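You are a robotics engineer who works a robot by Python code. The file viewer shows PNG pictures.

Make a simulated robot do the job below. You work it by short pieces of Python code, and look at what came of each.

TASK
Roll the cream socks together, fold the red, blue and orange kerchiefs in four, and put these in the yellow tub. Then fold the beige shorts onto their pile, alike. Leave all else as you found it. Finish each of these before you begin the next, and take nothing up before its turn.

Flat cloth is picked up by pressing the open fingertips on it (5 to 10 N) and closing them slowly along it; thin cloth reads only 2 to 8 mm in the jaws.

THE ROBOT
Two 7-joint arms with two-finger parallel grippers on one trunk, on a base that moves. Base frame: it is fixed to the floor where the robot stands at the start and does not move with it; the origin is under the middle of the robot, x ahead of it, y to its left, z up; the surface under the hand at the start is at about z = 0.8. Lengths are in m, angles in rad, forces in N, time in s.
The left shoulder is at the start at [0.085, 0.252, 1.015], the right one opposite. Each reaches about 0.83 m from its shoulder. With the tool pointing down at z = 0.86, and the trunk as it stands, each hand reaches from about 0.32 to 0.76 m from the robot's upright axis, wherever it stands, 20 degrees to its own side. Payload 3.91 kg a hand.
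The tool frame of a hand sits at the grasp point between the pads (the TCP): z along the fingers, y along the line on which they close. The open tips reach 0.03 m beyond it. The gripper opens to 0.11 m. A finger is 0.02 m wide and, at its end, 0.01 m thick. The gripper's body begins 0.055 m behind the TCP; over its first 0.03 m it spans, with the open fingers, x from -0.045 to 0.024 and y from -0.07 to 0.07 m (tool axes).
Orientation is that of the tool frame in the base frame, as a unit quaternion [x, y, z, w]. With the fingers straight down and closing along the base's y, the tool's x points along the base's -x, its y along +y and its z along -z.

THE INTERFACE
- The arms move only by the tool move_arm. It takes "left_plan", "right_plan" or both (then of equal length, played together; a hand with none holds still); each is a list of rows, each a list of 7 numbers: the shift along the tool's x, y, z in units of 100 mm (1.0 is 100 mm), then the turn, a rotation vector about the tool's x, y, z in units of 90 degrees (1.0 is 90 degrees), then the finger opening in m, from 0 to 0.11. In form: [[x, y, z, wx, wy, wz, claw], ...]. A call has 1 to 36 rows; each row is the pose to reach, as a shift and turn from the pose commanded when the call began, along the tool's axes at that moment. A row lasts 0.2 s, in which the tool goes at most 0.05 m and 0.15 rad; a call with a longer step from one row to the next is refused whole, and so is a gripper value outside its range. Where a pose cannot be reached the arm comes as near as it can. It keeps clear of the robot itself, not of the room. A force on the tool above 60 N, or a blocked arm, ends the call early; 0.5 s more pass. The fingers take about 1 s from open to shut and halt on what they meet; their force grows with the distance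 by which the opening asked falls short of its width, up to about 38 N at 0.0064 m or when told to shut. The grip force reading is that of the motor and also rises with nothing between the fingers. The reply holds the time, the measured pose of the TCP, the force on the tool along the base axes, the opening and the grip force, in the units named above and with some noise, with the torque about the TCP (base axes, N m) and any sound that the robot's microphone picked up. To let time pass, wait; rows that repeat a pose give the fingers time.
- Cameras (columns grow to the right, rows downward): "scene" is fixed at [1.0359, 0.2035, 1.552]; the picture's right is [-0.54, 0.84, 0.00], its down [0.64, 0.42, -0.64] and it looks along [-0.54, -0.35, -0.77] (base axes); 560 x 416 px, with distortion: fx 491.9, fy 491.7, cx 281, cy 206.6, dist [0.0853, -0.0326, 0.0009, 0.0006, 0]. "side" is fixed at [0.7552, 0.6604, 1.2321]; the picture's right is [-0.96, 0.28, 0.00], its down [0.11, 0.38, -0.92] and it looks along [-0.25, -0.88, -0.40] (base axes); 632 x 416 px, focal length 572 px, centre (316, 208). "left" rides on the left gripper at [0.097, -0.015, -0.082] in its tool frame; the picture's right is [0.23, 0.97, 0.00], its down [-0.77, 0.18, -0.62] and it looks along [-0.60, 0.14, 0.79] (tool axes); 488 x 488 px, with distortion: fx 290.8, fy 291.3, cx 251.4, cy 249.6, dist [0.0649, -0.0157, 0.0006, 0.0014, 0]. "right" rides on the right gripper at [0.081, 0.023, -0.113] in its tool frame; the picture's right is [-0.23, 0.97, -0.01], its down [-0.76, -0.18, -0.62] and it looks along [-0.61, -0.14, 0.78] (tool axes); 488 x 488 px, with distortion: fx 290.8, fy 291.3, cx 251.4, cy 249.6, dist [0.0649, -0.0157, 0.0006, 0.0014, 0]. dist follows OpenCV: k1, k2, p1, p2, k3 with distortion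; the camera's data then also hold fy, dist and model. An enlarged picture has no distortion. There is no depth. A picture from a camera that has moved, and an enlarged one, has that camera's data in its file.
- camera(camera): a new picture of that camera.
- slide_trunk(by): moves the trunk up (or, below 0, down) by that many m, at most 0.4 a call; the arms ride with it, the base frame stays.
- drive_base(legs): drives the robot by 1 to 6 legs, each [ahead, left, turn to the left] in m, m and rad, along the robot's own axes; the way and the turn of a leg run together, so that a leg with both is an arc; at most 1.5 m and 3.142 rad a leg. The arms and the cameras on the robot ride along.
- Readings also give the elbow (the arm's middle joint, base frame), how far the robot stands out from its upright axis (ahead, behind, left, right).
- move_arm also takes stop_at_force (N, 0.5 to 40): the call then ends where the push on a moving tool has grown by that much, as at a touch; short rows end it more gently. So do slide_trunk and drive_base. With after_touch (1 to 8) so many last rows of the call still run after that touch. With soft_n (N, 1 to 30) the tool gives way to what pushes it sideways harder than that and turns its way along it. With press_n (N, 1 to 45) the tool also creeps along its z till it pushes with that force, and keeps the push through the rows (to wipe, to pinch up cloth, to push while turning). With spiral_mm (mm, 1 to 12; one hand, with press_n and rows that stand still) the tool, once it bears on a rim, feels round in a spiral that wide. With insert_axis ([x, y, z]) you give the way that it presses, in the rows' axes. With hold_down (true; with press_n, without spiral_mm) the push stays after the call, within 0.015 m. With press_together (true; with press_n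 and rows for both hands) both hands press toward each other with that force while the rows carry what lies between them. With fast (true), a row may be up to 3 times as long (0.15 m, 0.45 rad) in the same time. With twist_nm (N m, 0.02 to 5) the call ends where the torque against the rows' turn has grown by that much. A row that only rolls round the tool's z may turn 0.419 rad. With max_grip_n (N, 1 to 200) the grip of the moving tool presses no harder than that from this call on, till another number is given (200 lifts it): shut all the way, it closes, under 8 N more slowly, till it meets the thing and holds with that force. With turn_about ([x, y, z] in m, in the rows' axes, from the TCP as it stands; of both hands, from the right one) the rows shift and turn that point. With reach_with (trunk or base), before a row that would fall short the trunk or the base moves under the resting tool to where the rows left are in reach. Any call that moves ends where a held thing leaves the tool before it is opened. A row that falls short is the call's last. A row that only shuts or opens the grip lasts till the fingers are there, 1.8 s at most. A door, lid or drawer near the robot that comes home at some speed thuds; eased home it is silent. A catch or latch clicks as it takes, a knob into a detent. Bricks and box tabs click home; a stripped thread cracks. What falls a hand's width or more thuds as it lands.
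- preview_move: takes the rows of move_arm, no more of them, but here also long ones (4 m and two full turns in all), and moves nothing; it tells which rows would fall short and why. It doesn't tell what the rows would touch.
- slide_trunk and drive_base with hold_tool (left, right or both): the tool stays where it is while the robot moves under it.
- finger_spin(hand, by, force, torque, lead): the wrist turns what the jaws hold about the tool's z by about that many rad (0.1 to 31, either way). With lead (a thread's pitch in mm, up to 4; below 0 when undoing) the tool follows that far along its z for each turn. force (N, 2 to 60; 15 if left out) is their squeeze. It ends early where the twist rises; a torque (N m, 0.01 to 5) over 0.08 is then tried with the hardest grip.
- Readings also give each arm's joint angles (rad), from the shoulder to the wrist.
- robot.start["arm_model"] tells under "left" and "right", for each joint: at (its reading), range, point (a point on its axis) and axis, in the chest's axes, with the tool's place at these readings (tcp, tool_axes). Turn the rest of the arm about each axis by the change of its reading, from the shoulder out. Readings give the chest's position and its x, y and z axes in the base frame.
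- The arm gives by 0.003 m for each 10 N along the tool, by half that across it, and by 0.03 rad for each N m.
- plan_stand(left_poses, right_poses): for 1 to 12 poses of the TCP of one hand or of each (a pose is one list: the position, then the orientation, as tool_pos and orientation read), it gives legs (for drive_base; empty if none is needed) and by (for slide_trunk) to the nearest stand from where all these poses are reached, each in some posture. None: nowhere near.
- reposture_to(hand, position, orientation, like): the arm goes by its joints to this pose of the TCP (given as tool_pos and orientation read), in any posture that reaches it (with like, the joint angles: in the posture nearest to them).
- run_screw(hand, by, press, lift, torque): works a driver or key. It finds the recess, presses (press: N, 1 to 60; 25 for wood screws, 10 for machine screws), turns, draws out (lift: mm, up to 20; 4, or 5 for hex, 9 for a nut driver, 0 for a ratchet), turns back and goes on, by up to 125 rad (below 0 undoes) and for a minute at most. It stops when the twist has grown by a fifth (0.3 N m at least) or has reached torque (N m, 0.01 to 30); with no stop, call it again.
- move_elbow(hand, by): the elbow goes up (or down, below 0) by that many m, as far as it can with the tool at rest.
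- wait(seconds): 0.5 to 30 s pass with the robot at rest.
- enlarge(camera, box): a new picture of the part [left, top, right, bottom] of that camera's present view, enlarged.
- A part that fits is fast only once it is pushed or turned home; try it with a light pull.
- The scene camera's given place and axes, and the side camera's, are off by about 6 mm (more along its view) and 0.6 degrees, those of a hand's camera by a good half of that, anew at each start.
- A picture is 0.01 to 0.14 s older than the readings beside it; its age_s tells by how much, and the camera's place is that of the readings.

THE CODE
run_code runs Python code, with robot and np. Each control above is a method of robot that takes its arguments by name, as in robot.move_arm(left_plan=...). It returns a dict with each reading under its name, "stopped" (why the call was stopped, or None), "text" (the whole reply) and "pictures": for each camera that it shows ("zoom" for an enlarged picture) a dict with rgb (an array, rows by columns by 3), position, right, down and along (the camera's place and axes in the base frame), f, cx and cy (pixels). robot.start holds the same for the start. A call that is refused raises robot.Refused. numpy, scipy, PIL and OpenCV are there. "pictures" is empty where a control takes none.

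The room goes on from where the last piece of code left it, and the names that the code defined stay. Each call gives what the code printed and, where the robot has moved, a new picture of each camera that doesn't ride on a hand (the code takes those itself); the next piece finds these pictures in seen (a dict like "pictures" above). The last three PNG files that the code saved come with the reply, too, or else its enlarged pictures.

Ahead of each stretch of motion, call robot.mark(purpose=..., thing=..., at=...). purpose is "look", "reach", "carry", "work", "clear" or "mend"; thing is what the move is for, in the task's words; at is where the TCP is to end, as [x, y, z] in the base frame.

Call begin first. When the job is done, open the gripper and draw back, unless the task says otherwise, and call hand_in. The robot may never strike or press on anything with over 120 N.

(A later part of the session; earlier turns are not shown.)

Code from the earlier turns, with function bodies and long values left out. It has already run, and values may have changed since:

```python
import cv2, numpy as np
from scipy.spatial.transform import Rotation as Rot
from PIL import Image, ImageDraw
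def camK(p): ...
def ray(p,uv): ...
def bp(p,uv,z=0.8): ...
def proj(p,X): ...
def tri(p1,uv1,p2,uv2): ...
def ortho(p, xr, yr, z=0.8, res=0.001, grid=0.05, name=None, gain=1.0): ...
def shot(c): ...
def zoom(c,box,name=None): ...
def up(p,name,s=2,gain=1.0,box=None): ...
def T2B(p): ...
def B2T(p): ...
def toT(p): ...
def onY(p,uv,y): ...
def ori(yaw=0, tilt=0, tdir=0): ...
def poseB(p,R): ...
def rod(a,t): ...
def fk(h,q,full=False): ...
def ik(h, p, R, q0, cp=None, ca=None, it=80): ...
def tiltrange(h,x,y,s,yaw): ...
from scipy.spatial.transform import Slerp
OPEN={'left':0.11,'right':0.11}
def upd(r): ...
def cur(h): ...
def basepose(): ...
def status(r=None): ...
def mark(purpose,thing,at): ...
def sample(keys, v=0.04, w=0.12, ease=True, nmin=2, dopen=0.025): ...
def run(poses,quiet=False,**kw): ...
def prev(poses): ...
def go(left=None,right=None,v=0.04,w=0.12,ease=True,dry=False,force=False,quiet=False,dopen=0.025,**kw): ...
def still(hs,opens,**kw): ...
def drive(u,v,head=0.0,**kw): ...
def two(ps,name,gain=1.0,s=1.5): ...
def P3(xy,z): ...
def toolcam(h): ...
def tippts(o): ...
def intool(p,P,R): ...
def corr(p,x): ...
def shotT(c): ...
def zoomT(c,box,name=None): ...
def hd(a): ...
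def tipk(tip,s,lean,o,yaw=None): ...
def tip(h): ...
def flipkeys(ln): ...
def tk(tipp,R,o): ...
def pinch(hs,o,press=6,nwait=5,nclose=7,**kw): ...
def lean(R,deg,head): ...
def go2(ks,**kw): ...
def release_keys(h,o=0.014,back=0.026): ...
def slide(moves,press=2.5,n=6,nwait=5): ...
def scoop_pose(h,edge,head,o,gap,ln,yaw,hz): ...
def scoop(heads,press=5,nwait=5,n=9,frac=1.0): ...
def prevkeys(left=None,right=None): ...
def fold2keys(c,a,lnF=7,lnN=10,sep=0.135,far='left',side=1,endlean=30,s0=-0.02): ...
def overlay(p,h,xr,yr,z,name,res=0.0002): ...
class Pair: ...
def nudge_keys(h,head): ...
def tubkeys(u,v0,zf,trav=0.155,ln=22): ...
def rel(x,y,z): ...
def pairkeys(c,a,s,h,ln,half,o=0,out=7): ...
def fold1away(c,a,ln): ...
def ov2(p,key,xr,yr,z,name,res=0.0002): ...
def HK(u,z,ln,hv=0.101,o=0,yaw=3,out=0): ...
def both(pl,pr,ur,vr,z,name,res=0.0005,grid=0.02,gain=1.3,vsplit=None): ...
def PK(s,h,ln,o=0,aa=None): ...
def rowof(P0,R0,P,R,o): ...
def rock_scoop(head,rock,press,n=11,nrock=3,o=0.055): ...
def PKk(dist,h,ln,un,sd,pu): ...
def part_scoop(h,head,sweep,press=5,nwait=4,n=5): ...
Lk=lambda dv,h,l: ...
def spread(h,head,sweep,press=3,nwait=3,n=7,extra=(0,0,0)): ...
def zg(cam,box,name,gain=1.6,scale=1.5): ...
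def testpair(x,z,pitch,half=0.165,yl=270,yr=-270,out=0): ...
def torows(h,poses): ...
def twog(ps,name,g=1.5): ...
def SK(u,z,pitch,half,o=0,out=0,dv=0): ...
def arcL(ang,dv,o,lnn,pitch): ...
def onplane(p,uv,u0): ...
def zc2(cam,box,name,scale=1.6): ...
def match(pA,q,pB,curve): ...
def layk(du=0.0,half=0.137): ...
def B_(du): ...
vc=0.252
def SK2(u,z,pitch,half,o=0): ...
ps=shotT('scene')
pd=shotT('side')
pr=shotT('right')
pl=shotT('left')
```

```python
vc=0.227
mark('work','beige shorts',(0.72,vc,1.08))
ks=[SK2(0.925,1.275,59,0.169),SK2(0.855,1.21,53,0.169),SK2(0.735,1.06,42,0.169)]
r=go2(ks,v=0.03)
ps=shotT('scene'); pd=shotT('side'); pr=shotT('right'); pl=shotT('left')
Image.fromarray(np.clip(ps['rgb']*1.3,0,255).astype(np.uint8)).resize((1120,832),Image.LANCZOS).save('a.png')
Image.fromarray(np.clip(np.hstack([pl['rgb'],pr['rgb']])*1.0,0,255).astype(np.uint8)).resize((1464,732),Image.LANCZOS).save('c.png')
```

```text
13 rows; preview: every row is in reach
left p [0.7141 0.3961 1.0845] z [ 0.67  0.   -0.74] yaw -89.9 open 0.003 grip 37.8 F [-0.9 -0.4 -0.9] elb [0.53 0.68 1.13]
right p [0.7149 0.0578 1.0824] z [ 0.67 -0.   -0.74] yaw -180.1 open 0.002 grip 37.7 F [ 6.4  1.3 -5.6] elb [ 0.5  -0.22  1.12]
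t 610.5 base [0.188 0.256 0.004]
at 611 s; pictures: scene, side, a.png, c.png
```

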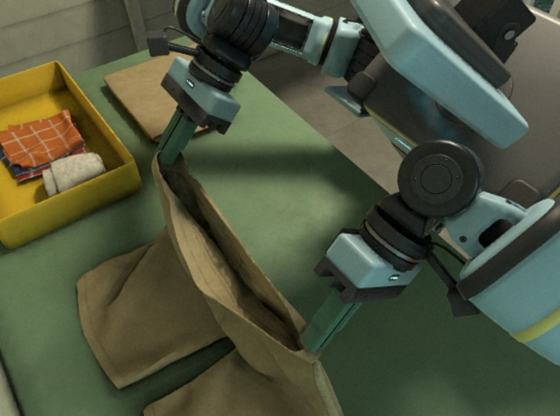

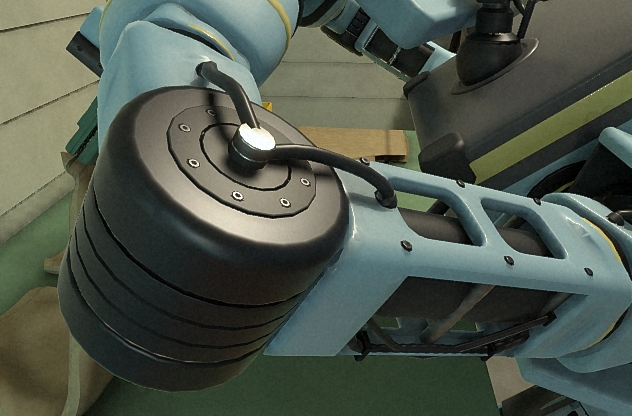

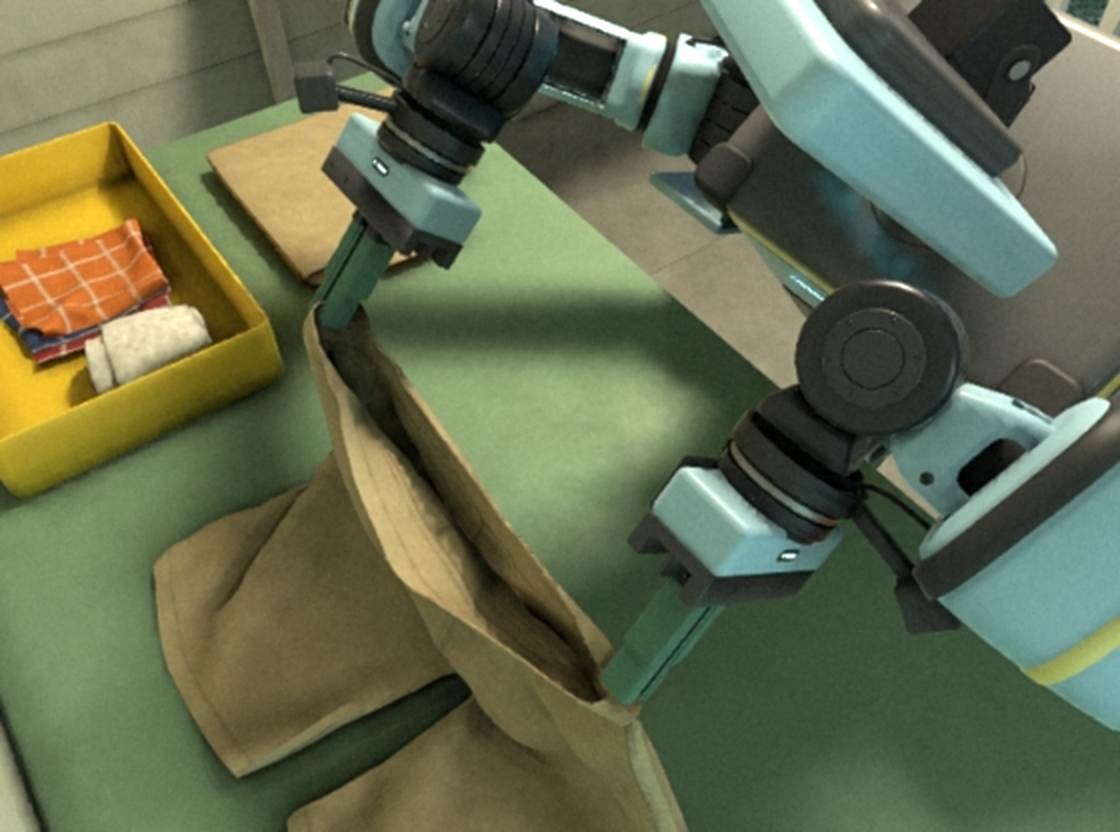

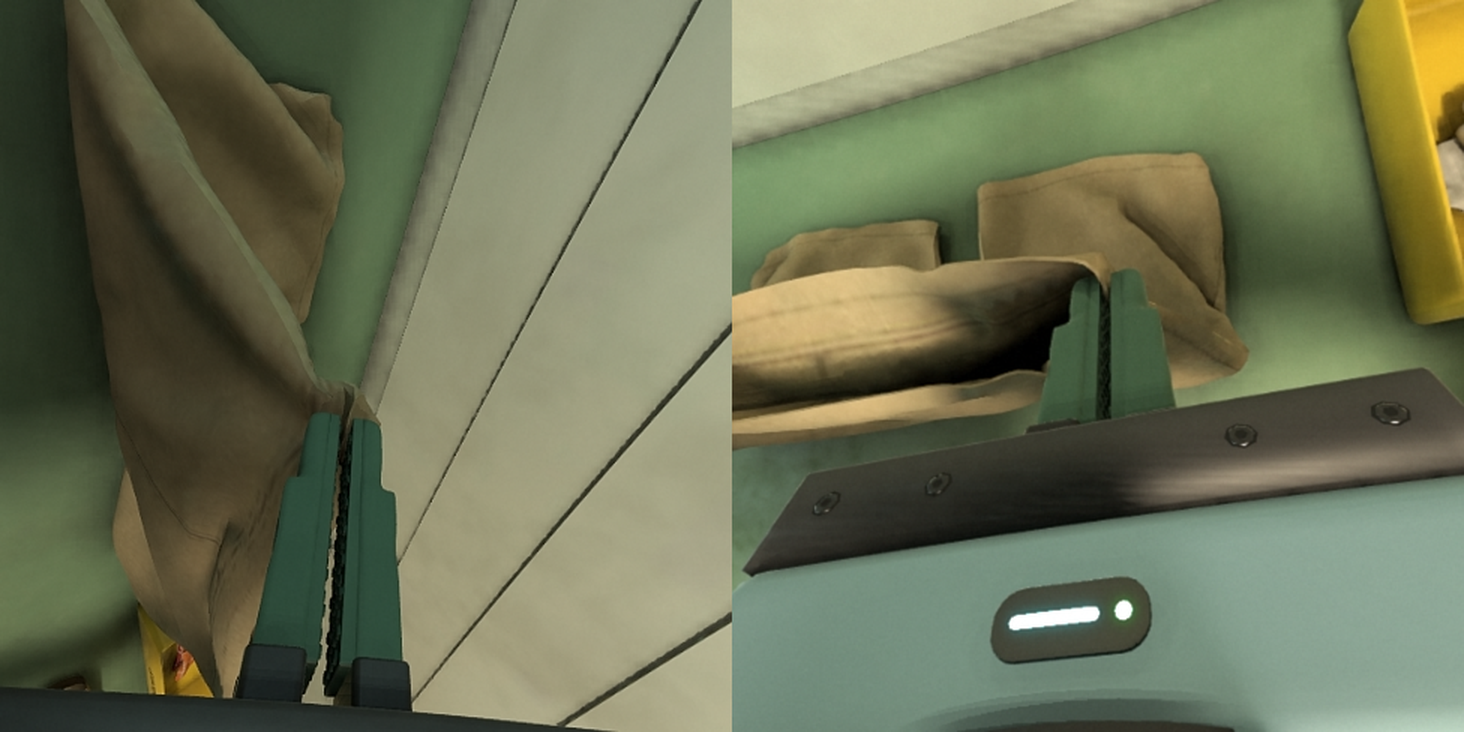

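```python
mark('work','beige shorts',(0.55,vc,1.08))
r=drive(0.03,0.256)
ps=shotT('scene')
Image.fromarray(np.clip(ps['rgb']*1.3,0,255).astype(np.uint8)).resize((1120,832),Image.LANCZOS).save('a.png')
ortho(ps,(0.35,1.05),(-0.15,0.6),0.802,0.0008,name='b.png',gain=1.4)
print(tip('left'),tip('right'))
```

```text
left p [0.5542 0.3936 1.0847] z [ 0.67 -0.   -0.74] yaw -89.9 open 0.003 grip 37.8 F [-1.1 -0.3 -0.9] elb [0.37 0.68 1.12]
right p [0.5532 0.0553 1.0827] z [ 0.67 -0.   -0.74] yaw -180.2 open 0.002 grip 38.0 F [ 6.3  1.  -6. ] elb [ 0.34 -0.22  1.12]
t 613.1 base [ 0.028  0.251 -0.002]
[0.57426361 0.39357197 1.06241871] [0.57334825 0.05520409 1.06049231]
at 614 s; pictures: scene, side, a.png, b.png
```

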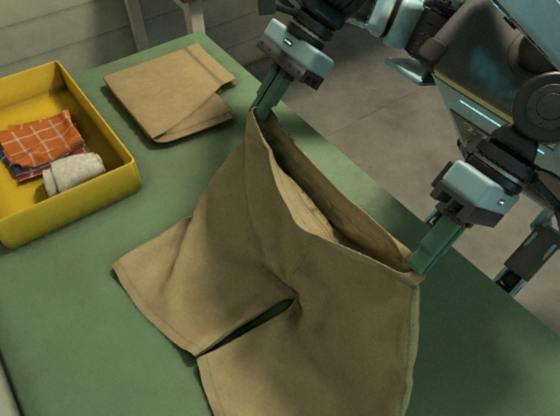

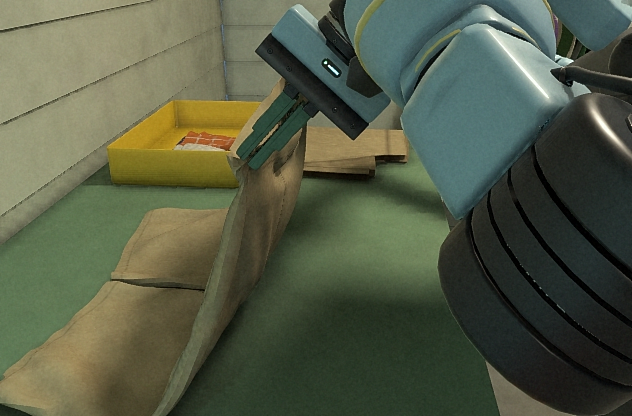

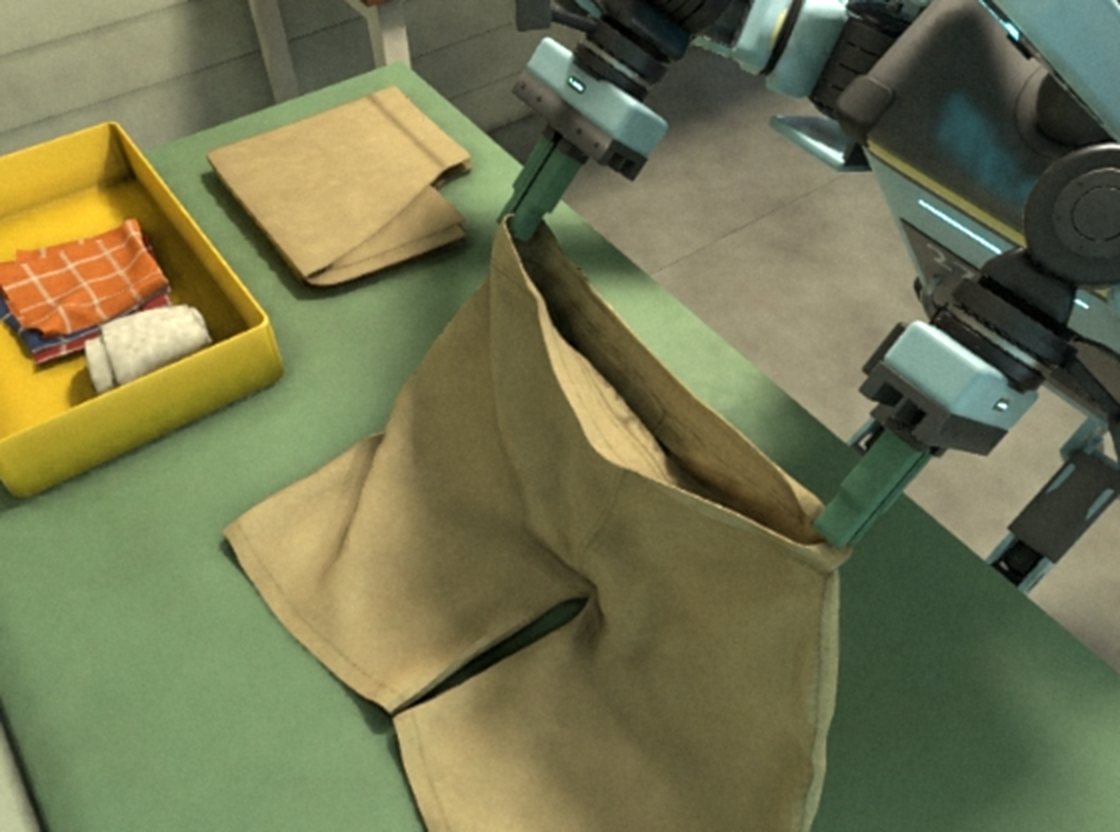

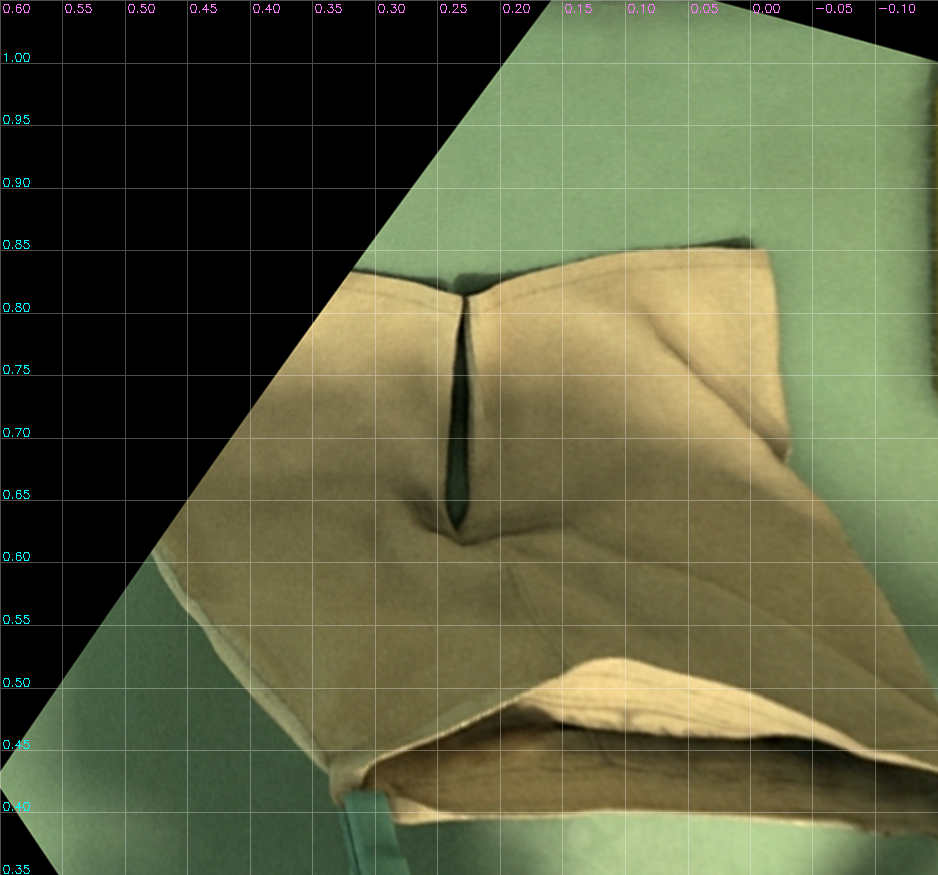

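```python
vc=0.2245
for uu,pp in ((0.385,25),(0.385,15),(0.385,5),(0.40,20),(0.40,10)):
    ks=[SK2(0.49,0.97,32,0.169),SK2(uu+0.03,0.875,pp+5,0.169),SK2(uu,0.815,pp,0.169)]
    print(uu,pp,go2(ks,v=0.03,dry=True))
```

```text
12 rows; preview: left hand would fall short: row 4, 5, 6, 7, 8, 9, 10, 11, 12 (row 4: joint 6, 7 at its end (1 is at the shoulder); short by 0.009 m and 0.017 rad; the last pose is in reach with the trunk moved by 0.15 m; with reach_with the robot looks for a place from which the rows are in reach)
right hand would fall short: row 7, 8, 9, 10, 11, 12 (row 7: joint 4 at its end (1 is at the shoulder); short by 0.014 m and 0.0 rad; the last pose is in reach with the trunk moved by 0.15 m; with reach_with the robot looks for a place from which the rows are in reach)
0.385 25 False
12 rows; preview: left hand would fall short: row 4, 5, 6, 7, 8, 9, 10, 11, 12 (row 4: joint 6, 7 at its end (1 is at the shoulder); short by 0.008 m and 0.017 rad; the last pose is in reach with the trunk moved by 0.1 m; with reach_with the robot looks for a place from which the rows are in reach)
right hand would fall short: row 8, 9, 10, 11, 12 (row 8: joint 4 at its end (1 is at the shoulder); short by 0.007 m and 0.0 rad; the last pose is in reach with the trunk moved by 0.15 m; with reach_with the robot looks for a place from which the rows are in reach)
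0.385 15 False
12 rows; preview: left hand would fall short: row 4, 5, 6, 7, 8, 9, 10, 11, 12 (row 4: joint 6, 7 at its end (1 is at the shoulder); short by 0.007 m and 0.017 rad; another posture of the arm reaches the last pose; with reach_with the robot looks for a place from which the rows are in reach)
0.385 5 False
12 rows; preview: left hand would fall short: row 4, 5, 6, 7, 8, 9, 10, 11, 12 (row 4: joint 6, 7 at its end (1 is at the shoulder); short by 0.007 m and 0.017 rad; the last pose is in reach with the trunk moved by 0.1 m; with reach_with the robot looks for a place from which the rows are in reach)
right hand would fall short: row 8, 9, 10, 11, 12 (row 8: joint 4 at its end (1 is at the shoulder); short by 0.011 m and 0.0 rad; the last pose is in reach with the trunk moved by 0.15 m; with reach_with the robot looks for a place from which the rows are in reach)
0.4 20 False
12 rows; preview: left hand would fall short: row 4, 5, 6, 7, 8, 9, 10, 11, 12 (row 4: joint 6, 7 at its end (1 is at the shoulder); short by 0.006 m and 0.017 rad; another posture of the arm reaches the last pose; with reach_with the robot looks for a place from which the rows are in reach)
0.4 10 False
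at 615 s; pictures: scene, side
```

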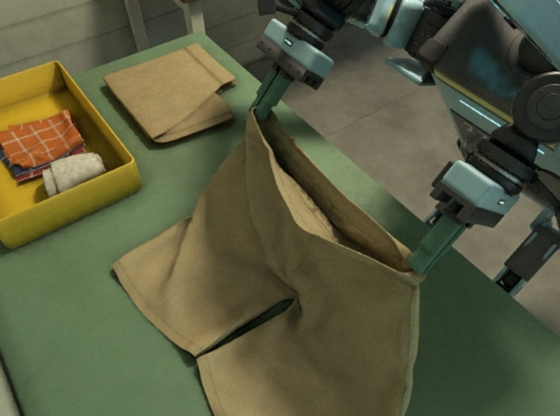

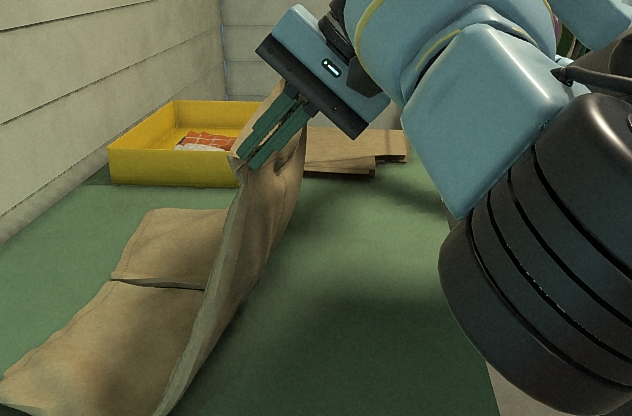

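```python
mark('work','beige shorts',(0.40,vc,0.845))
r=go2([SK2(0.548,0.965,30,0.169)],v=0.03)
r=drive(-0.055,0.251)
print(tip('left'),tip('right'))
for uu,pp in ((0.385,25),(0.385,18),(0.385,10)):
    ks=[SK2(uu+0.03,0.875,pp+3,0.169),SK2(uu,0.815,pp,0.169)]
    print(uu,pp,go2(ks,v=0.03,dry=True))
```

```text
5 rows; preview: every row is in reach
left p [0.5329 0.3935 0.9926] z [ 0.5   0.   -0.87] yaw -90.3 open 0.003 grip 38.6 F [-1.  -0.6 -0.3] elb [0.38 0.69 1.09]
right p [0.5326 0.0554 0.9903] z [ 0.5   0.   -0.87] yaw -180.2 open 0.002 grip 38.2 F [ 6.4  0.9 -5.4] elb [ 0.34 -0.23  1.08]
t 616.3 base [ 0.028  0.251 -0.002]
left p [0.4503 0.3951 0.9925] z [ 0.5   0.   -0.87] yaw -90.1 open 0.003 grip 38.0 F [-0.7 -0.7 -0.8] elb [0.3  0.69 1.08]
right p [0.4511 0.0576 0.9904] z [ 0.5   0.   -0.87] yaw -180.0 open 0.002 grip 38.1 F [ 6.7  1.1 -5.7] elb [ 0.26 -0.23  1.08]
t 618.0 base [-0.055  0.253  0.006]
[0.46526892 0.39521119 0.96651981] [0.46612083 0.05762013 0.96443309]
8 rows; preview: every row is in reach
0.385 25 True
8 rows; preview: every row is in reach
0.385 18 True
7 rows; preview: every row is in reach
0.385 10 True
at 618 s; pictures: scene, side
```

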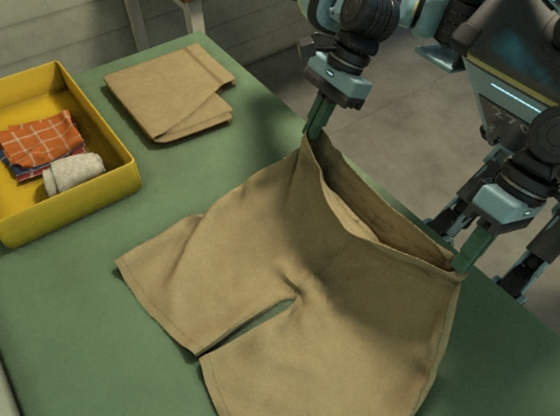

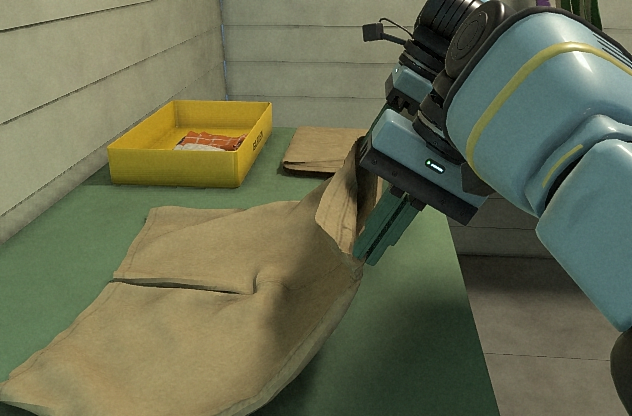

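```python
vc=0.2264
mark('work','beige shorts',(0.375,vc,0.845))
r=go2([SK2(0.412,0.875,27,0.169),SK2(0.388,0.818,25,0.169)],v=0.03)
ps=shotT('scene'); pd=shotT('side'); pr=shotT('right'); pl=shotT('left')
ortho(ps,(0.30,0.95),(-0.15,0.6),0.804,0.0008,name='a.png',gain=1.4)
Image.fromarray(np.clip(pd['rgb']*1.2,0,255).astype(np.uint8)).resize((1264,832),Image.LANCZOS).save('b.png')
Image.fromarray(np.clip(np.hstack([pl['rgb'],pr['rgb']])*1.2,0,255).astype(np.uint8)).resize((1464,732),Image.LANCZOS).save('c.png')
```

```text
7 rows; preview: every row is in reach
left p [0.3747 0.3958 0.8476] z [ 0.42 -0.   -0.91] yaw -90.0 open 0.003 grip 38.5 F [-0.9 -0.   0.1] elb [0.29 0.68 0.89]
right p [0.374  0.0574 0.8451] z [ 0.42 -0.   -0.91] yaw -180.2 open 0.002 grip 37.7 F [ 7.4  0.2 -4.8] elb [ 0.25 -0.25  1.02]
t 619.9 base [-0.056  0.253  0.006]
at 621 s; pictures: scene, side, a.png, b.png, c.png
```

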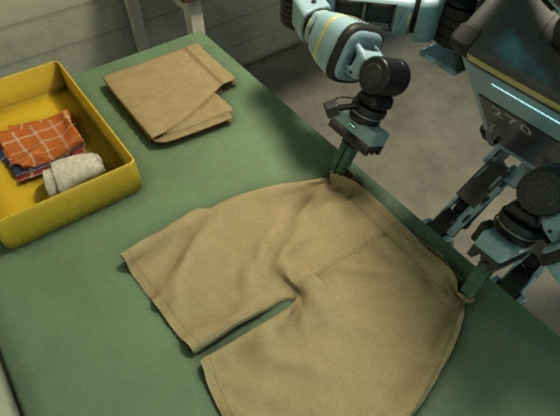

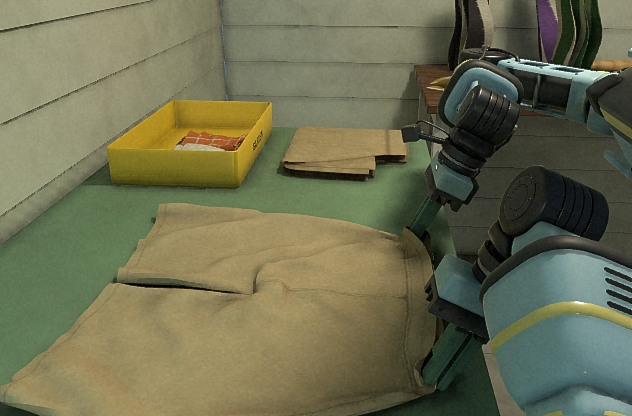

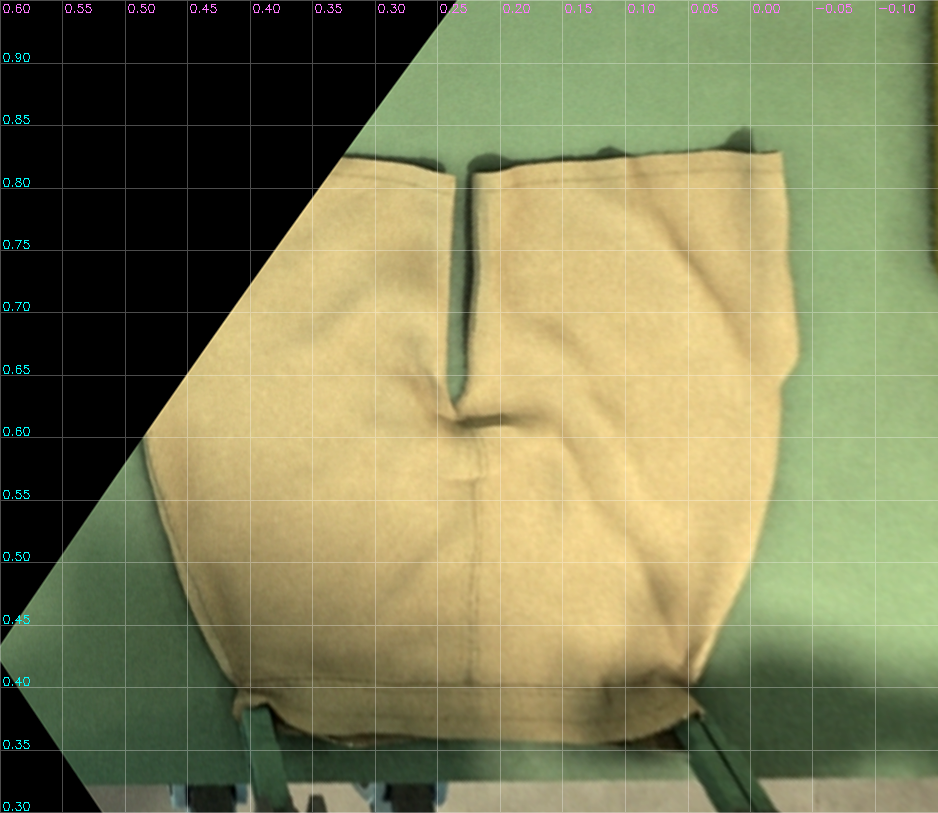

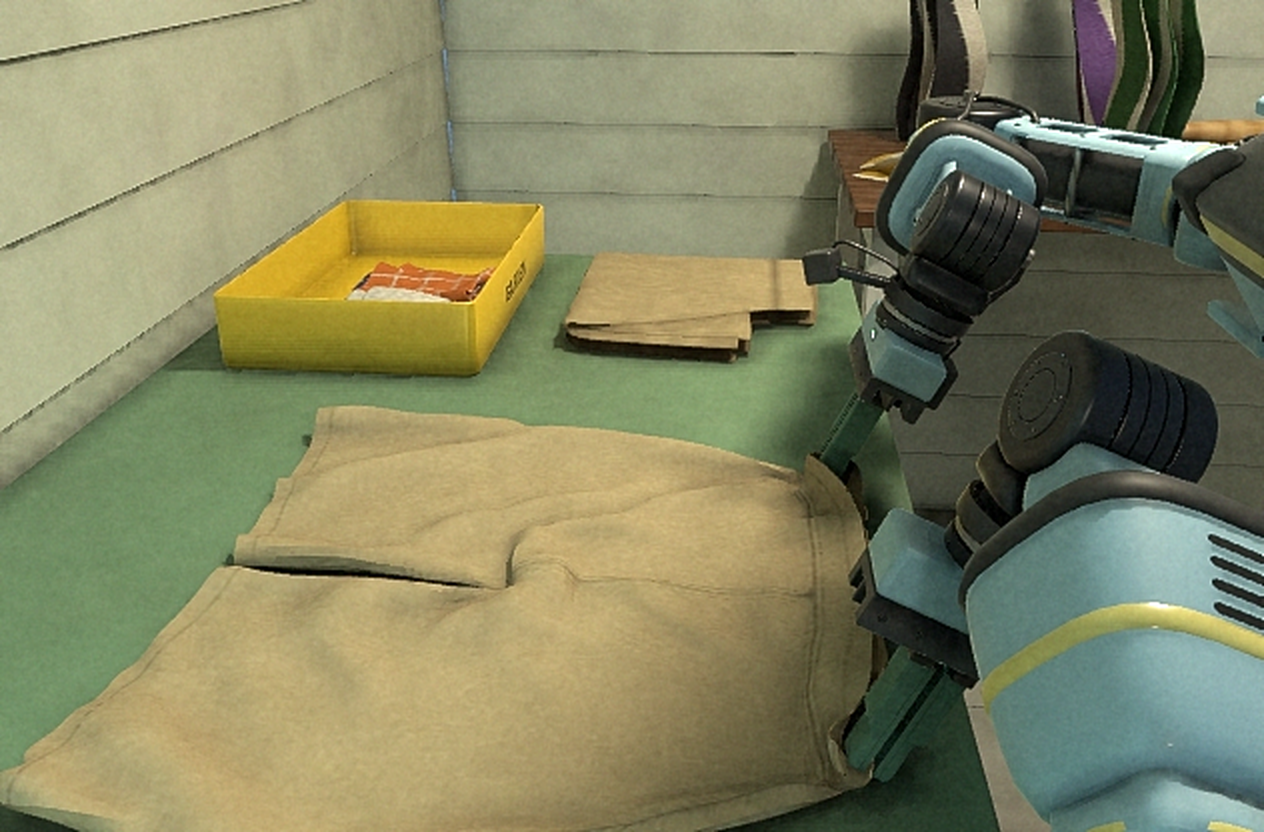

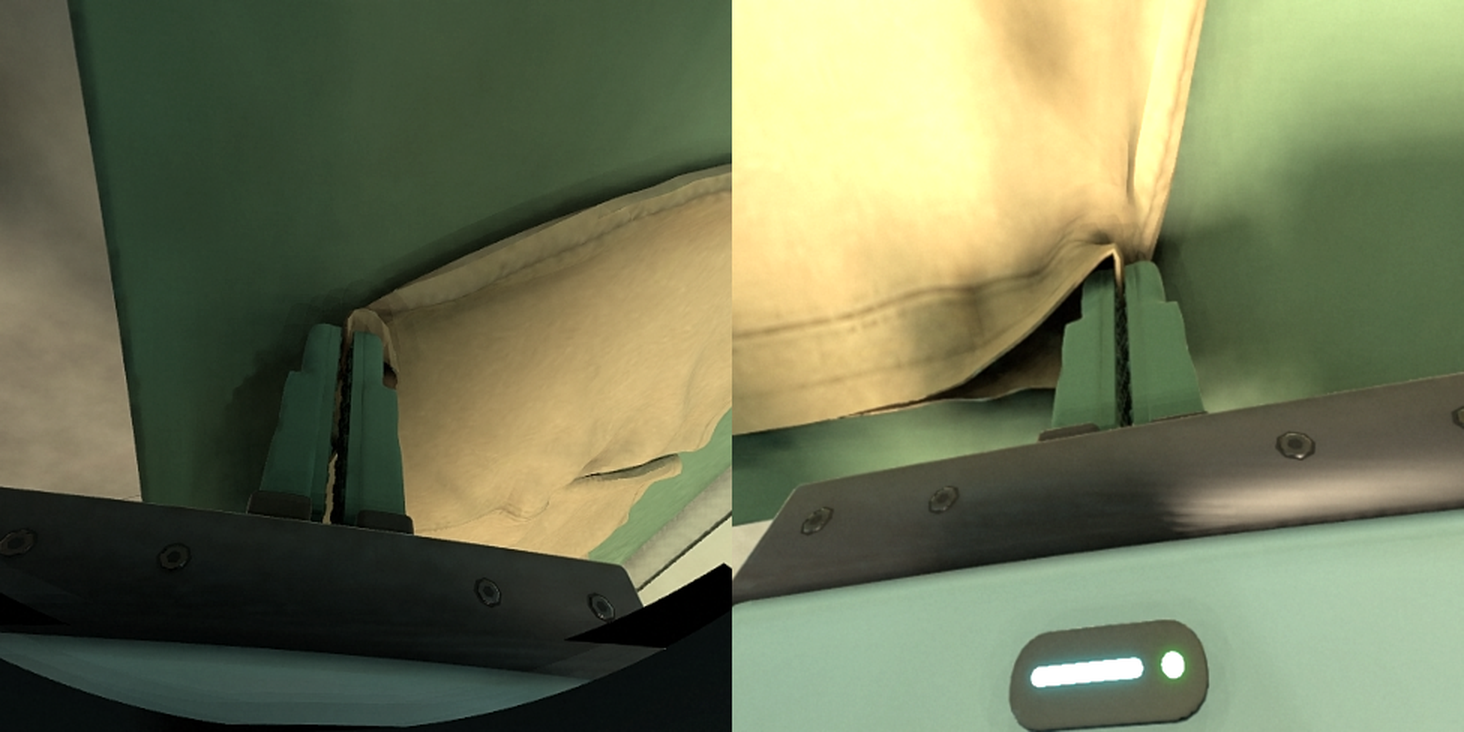

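```python
z1=zg('scene',[420,240,520,340],'a.png',gain=2.2,scale=1.6)
z2=zg('side',[380,320,480,410],'b.png',gain=1.6,scale=1.4)
z3=zg('left',[180,160,320,300],'c.png',gain=2.0,scale=1.6)
print(r['text'])
```

```text
time: 619.9
left_tool_pos: [0.4933, 0.2318, 0.8476]
left_orientation: [0.807, 0.55, 0.122, 0.179]
left_ft_force: [-0.9, 0.3, 0.1]
left_wrist_torque: [-0.08, -0.18, 0.09]
left_opening: 0.003
left_gripper_force: 38.5
left_joint angles: [1.679, 0.611, -1.037, 2.403, -2.176, 2.005, 3.011]
left_elbow: [0.5141, 0.525, 0.89]
right_tool_pos: [0.3692, -0.083, 0.8451]
right_orientation: [0.959, -0.183, 0.213, 0.04]
right_ft_force: [7.0, -2.5, -4.8]
right_wrist_torque: [0.13, 0.52, -0.01]
right_opening: 0.002
right_gripper_force: 37.7
right_joint angles: [2.203, 0.937, -1.583, 2.468, -1.995, 1.55, 1.545]
right_elbow: [0.1439, -0.3239, 1.0193]
left joints allow a turn about the tool's z of: [6.283, 0.0]
right joints allow a turn about the tool's z of: [1.571, -4.712]
trunk travel left (down, up): [-0.275, 0.239]
robot x, y, heading: [0.0407, 0.2562, -0.368]
stands out: [0.47, 0.32, 0.5, 0.57]
chest position: [0.1041, 0.2308, 1.0264]
chest axes: [[0.7646, -0.2959, -0.5725], [0.3609, 0.9326, 0.0], [0.534, -0.2066, 0.8199]]
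at 621 s; pictures: a.png, b.png, c.png
```

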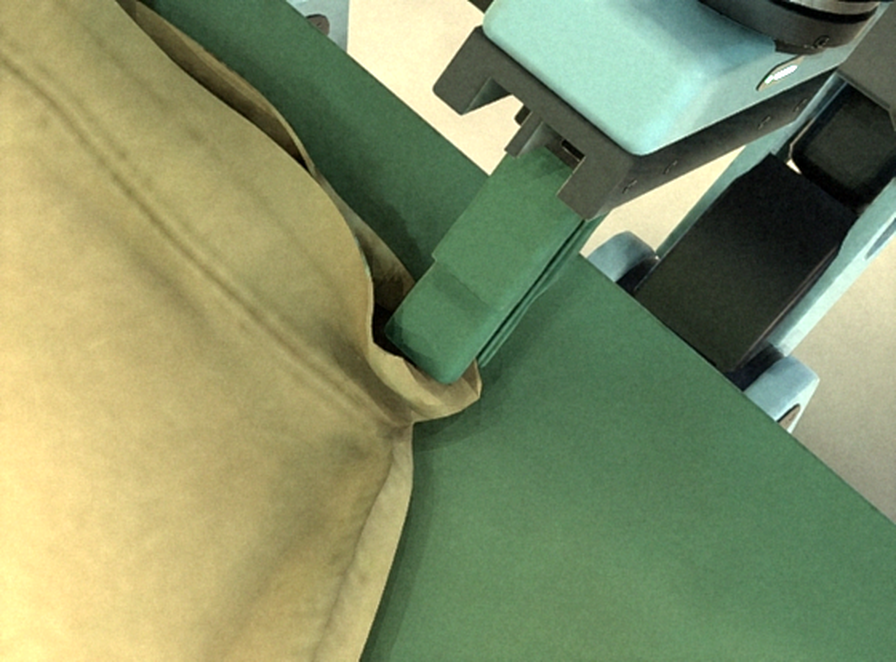

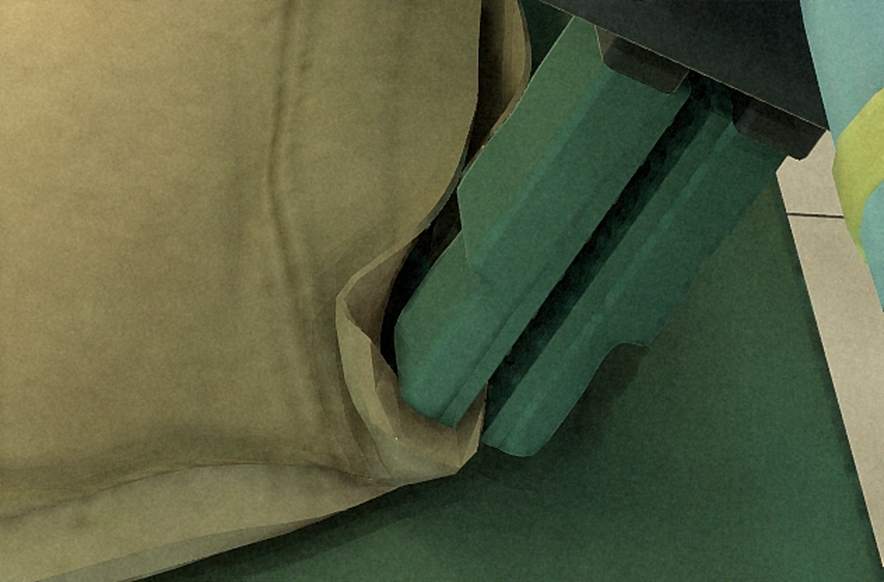

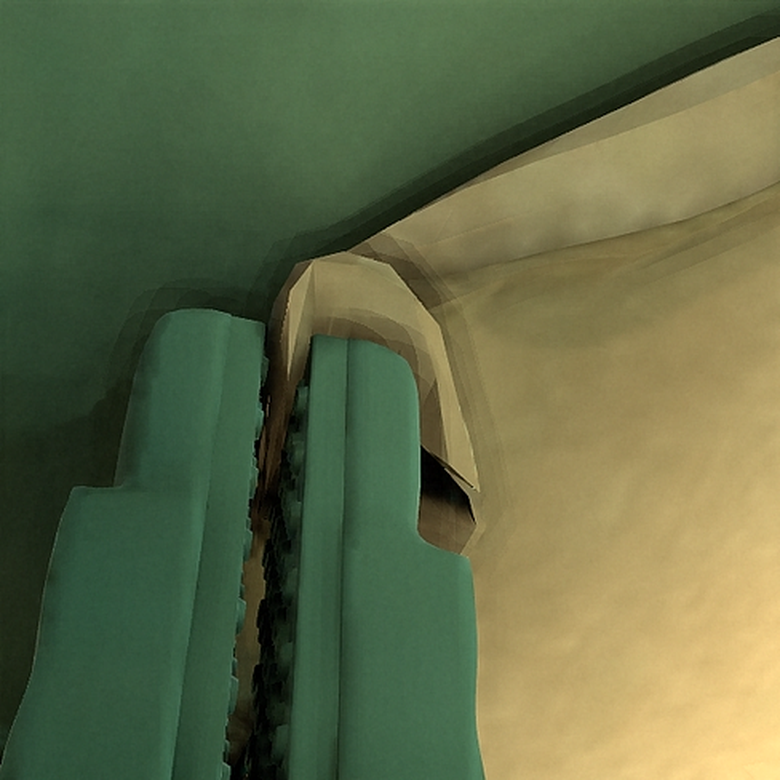

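```python
def emu(B,k):
    bu,bv,a=basepose(); Rz=Rot.from_euler('z',a-np.radians(B[2]))
    return (Rz.apply(k[0]-np.array([B[0],B[1],0]))+np.array([bu,bv,0]),Rz*k[1],k[2])
def prevlong(L,Rr,n=4):
    # long preview rows
    ps={}
    for h,ks in (('left',L),('right',Rr)):
        p,R=cur(h); Q=[(p,R,OPEN[h])]+ks; out=[]
        for a,b in zip(Q[:-1],Q[1:]):
            sl=Slerp([0,1],Rot.concatenate([a[1],b[1]]))
            for i in range(1,n+1): t=i/n; out.append((a[0]*(1-t)+b[0]*t,sl(t),b[2]))
        ps[h]=out
    return robot.preview_move(**{h+'_plan':torows(h,p) for h,p in ps.items()})['text']
N0=tk((0.388,0.057,0.818),lean(ori(-180),25,0),0)
N0b=tk((0.388,0.057,0.818),lean(ori(-180),8,0),0)
F0=tk((0.775,-0.012,0.803),ori(180),0.04); F0h=tk((0.76,0.0,0.90),ori(180),0.04)
Lw=tk((0.50,0.40,0.95),ori(225),0.04)
for B in [(0.06,0.20,-30),(0.08,0.22,-35),(0.08,0.26,-40),(0.05,0.16,-25),(0.10,0.28,-45),(0.04,0.22,-35)]:
    for N in (N0,N0b):
        t=prevlong([Lw,emu(B,F0h),emu(B,F0)],[N0,emu(B,N),emu(B,N)])
        print(B,t[:330].replace('\n',' | '))
```

```text
(0.06, 0.2, -30) every row is in reach
(0.06, 0.2, -30) every row is in reach
(0.08, 0.22, -35) every row is in reach
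(0.08, 0.22, -35) every row is in reach
(0.08, 0.26, -40) every row is in reach
(0.08, 0.26, -40) every row is in reach
(0.05, 0.16, -25) left hand would fall short: row 10, 11, 12 (row 10: the arm is stretched; short by 0.009 m and 0.0 rad; the last pose is in reach with the trunk moved by -0.1 m; with reach_with the robot looks for a place from which the rows are in reach)
(0.05, 0.16, -25) left hand would fall short: row 10, 11, 12 (row 10: the arm is stretched; short by 0.009 m and 0.0 rad; the last pose is in reach with the trunk moved by -0.1 m; with reach_with the robot looks for a place from which the rows are in reach)
(0.1, 0.28, -45) every row is in reach
(0.1, 0.28, -45) every row is in reach
(0.04, 0.22, -35) left hand would fall short: row 11, 12 (row 11: the arm is stretched; short by 0.013 m and 0.0 rad; the last pose is in reach with the trunk moved by -0.05 m; with reach_with the robot looks for a place from which the rows are in reach)
(0.04, 0.22, -35) left hand would fall short: row 11, 12 (row 11: the arm is stretched; short by 0.013 m and 0.0 rad; the last pose is in reach with the trunk moved by -0.05 m; with reach_with the robot looks for a place from which the rows are in reach)
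at 621 s; pictures: scene, side
```

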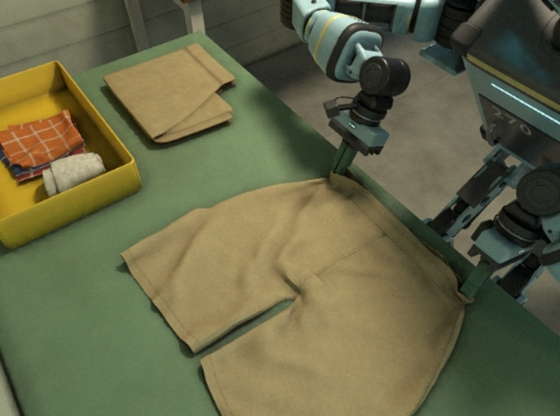

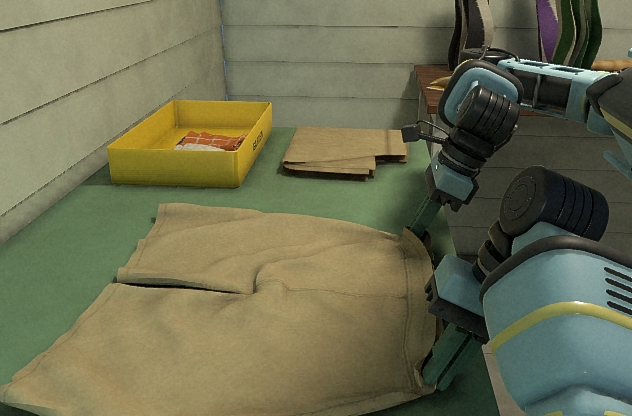

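```python
mark('clear','beige shorts',(0.575,0.427,0.99))
ks=[tk((0.368,0.399,0.820),lean(ori(270),25,0),0.022),tk((0.362,0.402,0.865),lean(ori(268),20,0),0.036),tk((0.44,0.42,0.95),lean(ori(240),8,0),0.04),tk((0.574,0.427,0.965),ori(210),0.04)]
r=go(left=ks,v=[0.012,0.025,0.04,0.04],w=0.14,dopen=0.012)
ps=shotT('scene'); pd=shotT('side'); pl=shotT('left')
ortho(ps,(0.30,0.95),(-0.15,0.6),0.804,0.0008,name='a.png',gain=1.4)
ortho(pd,(0.30,0.95),(-0.15,0.6),0.804,0.0008,name='b.png',gain=1.4)
ortho(pl,(0.30,0.95),(-0.15,0.6),0.804,0.0008,name='c.png',gain=1.4)
```

```text
13 rows; preview: left hand would fall short: row 2, 3, 4 (row 2: joint 6, 7 at its end (1 is at the shoulder); short by 0.012 m and 0.0 rad; another posture of the arm reaches the last pose; with reach_with the robot looks for a place from which the rows are in reach)
Traceback (most recent call last):
  File "code211", line 3, in <module>
    r=go(left=ks,v=[0.012,0.025,0.04,0.04],w=0.14,dopen=0.012)
  File "code8", line 67, in go
    if not ok and not force: raise RuntimeError('would fall short')
                             ^^^^^^^^^^^^^^^^^^^^^^^^^^^^^^^^^^^^^^
RuntimeError: would fall short
at 621 s; pictures: scene, side
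```

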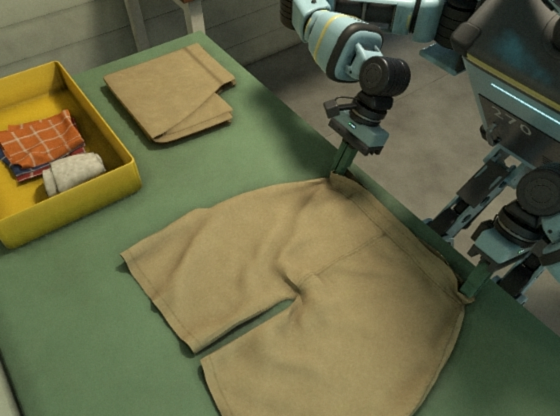

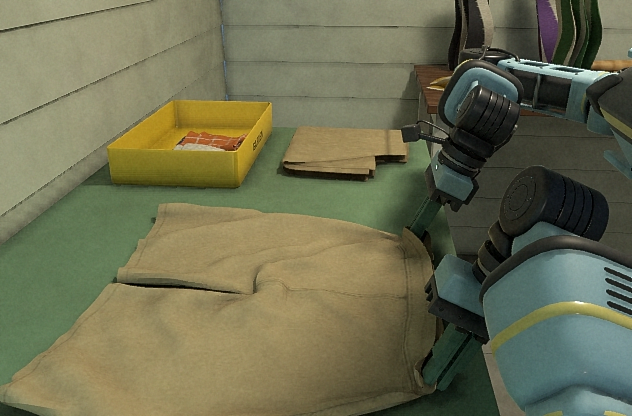

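```python
mark('clear','beige shorts',(0.575,0.427,0.99))
ks=[tk((0.368,0.399,0.820),lean(ori(265),17,0),0.022),tk((0.362,0.402,0.865),lean(ori(254),8,0),0.036),tk((0.44,0.42,0.95),lean(ori(232),3,0),0.04),tk((0.574,0.427,0.965),ori(210),0.04)]
r=go(left=ks,v=[0.012,0.025,0.04,0.04],w=0.12,dopen=0.012)
ps=shotT('scene'); pd=shotT('side'); pl=shotT('left')
ortho(ps,(0.30,0.95),(-0.15,0.6),0.804,0.0008,name='a.png',gain=1.4)
ortho(pd,(0.30,0.95),(-0.15,0.6),0.804,0.0008,name='b.png',gain=1.4)
ortho(pl,(0.30,0.95),(-0.15,0.6),0.804,0.0008,name='c.png',gain=1.4)
```

```text
13 rows; preview: every row is in reach
left p [0.5741 0.4269 0.9943] z [ 0.  0. -1.] yaw -150.2 open 0.04 grip 0.1 F [-1.2 -0.3  0.1] elb [0.33 0.6  1.11]
right p [0.3744 0.0575 0.8455] z [ 0.42 -0.   -0.91] yaw -180.2 open 0.002 grip 38.0 F [ 6.9  0.3 -4.8] elb [ 0.25 -0.25  1.02]
t 623.7 base [-0.056  0.253  0.006]
at 624 s; pictures: scene, side, a.png, b.png, c.png
```

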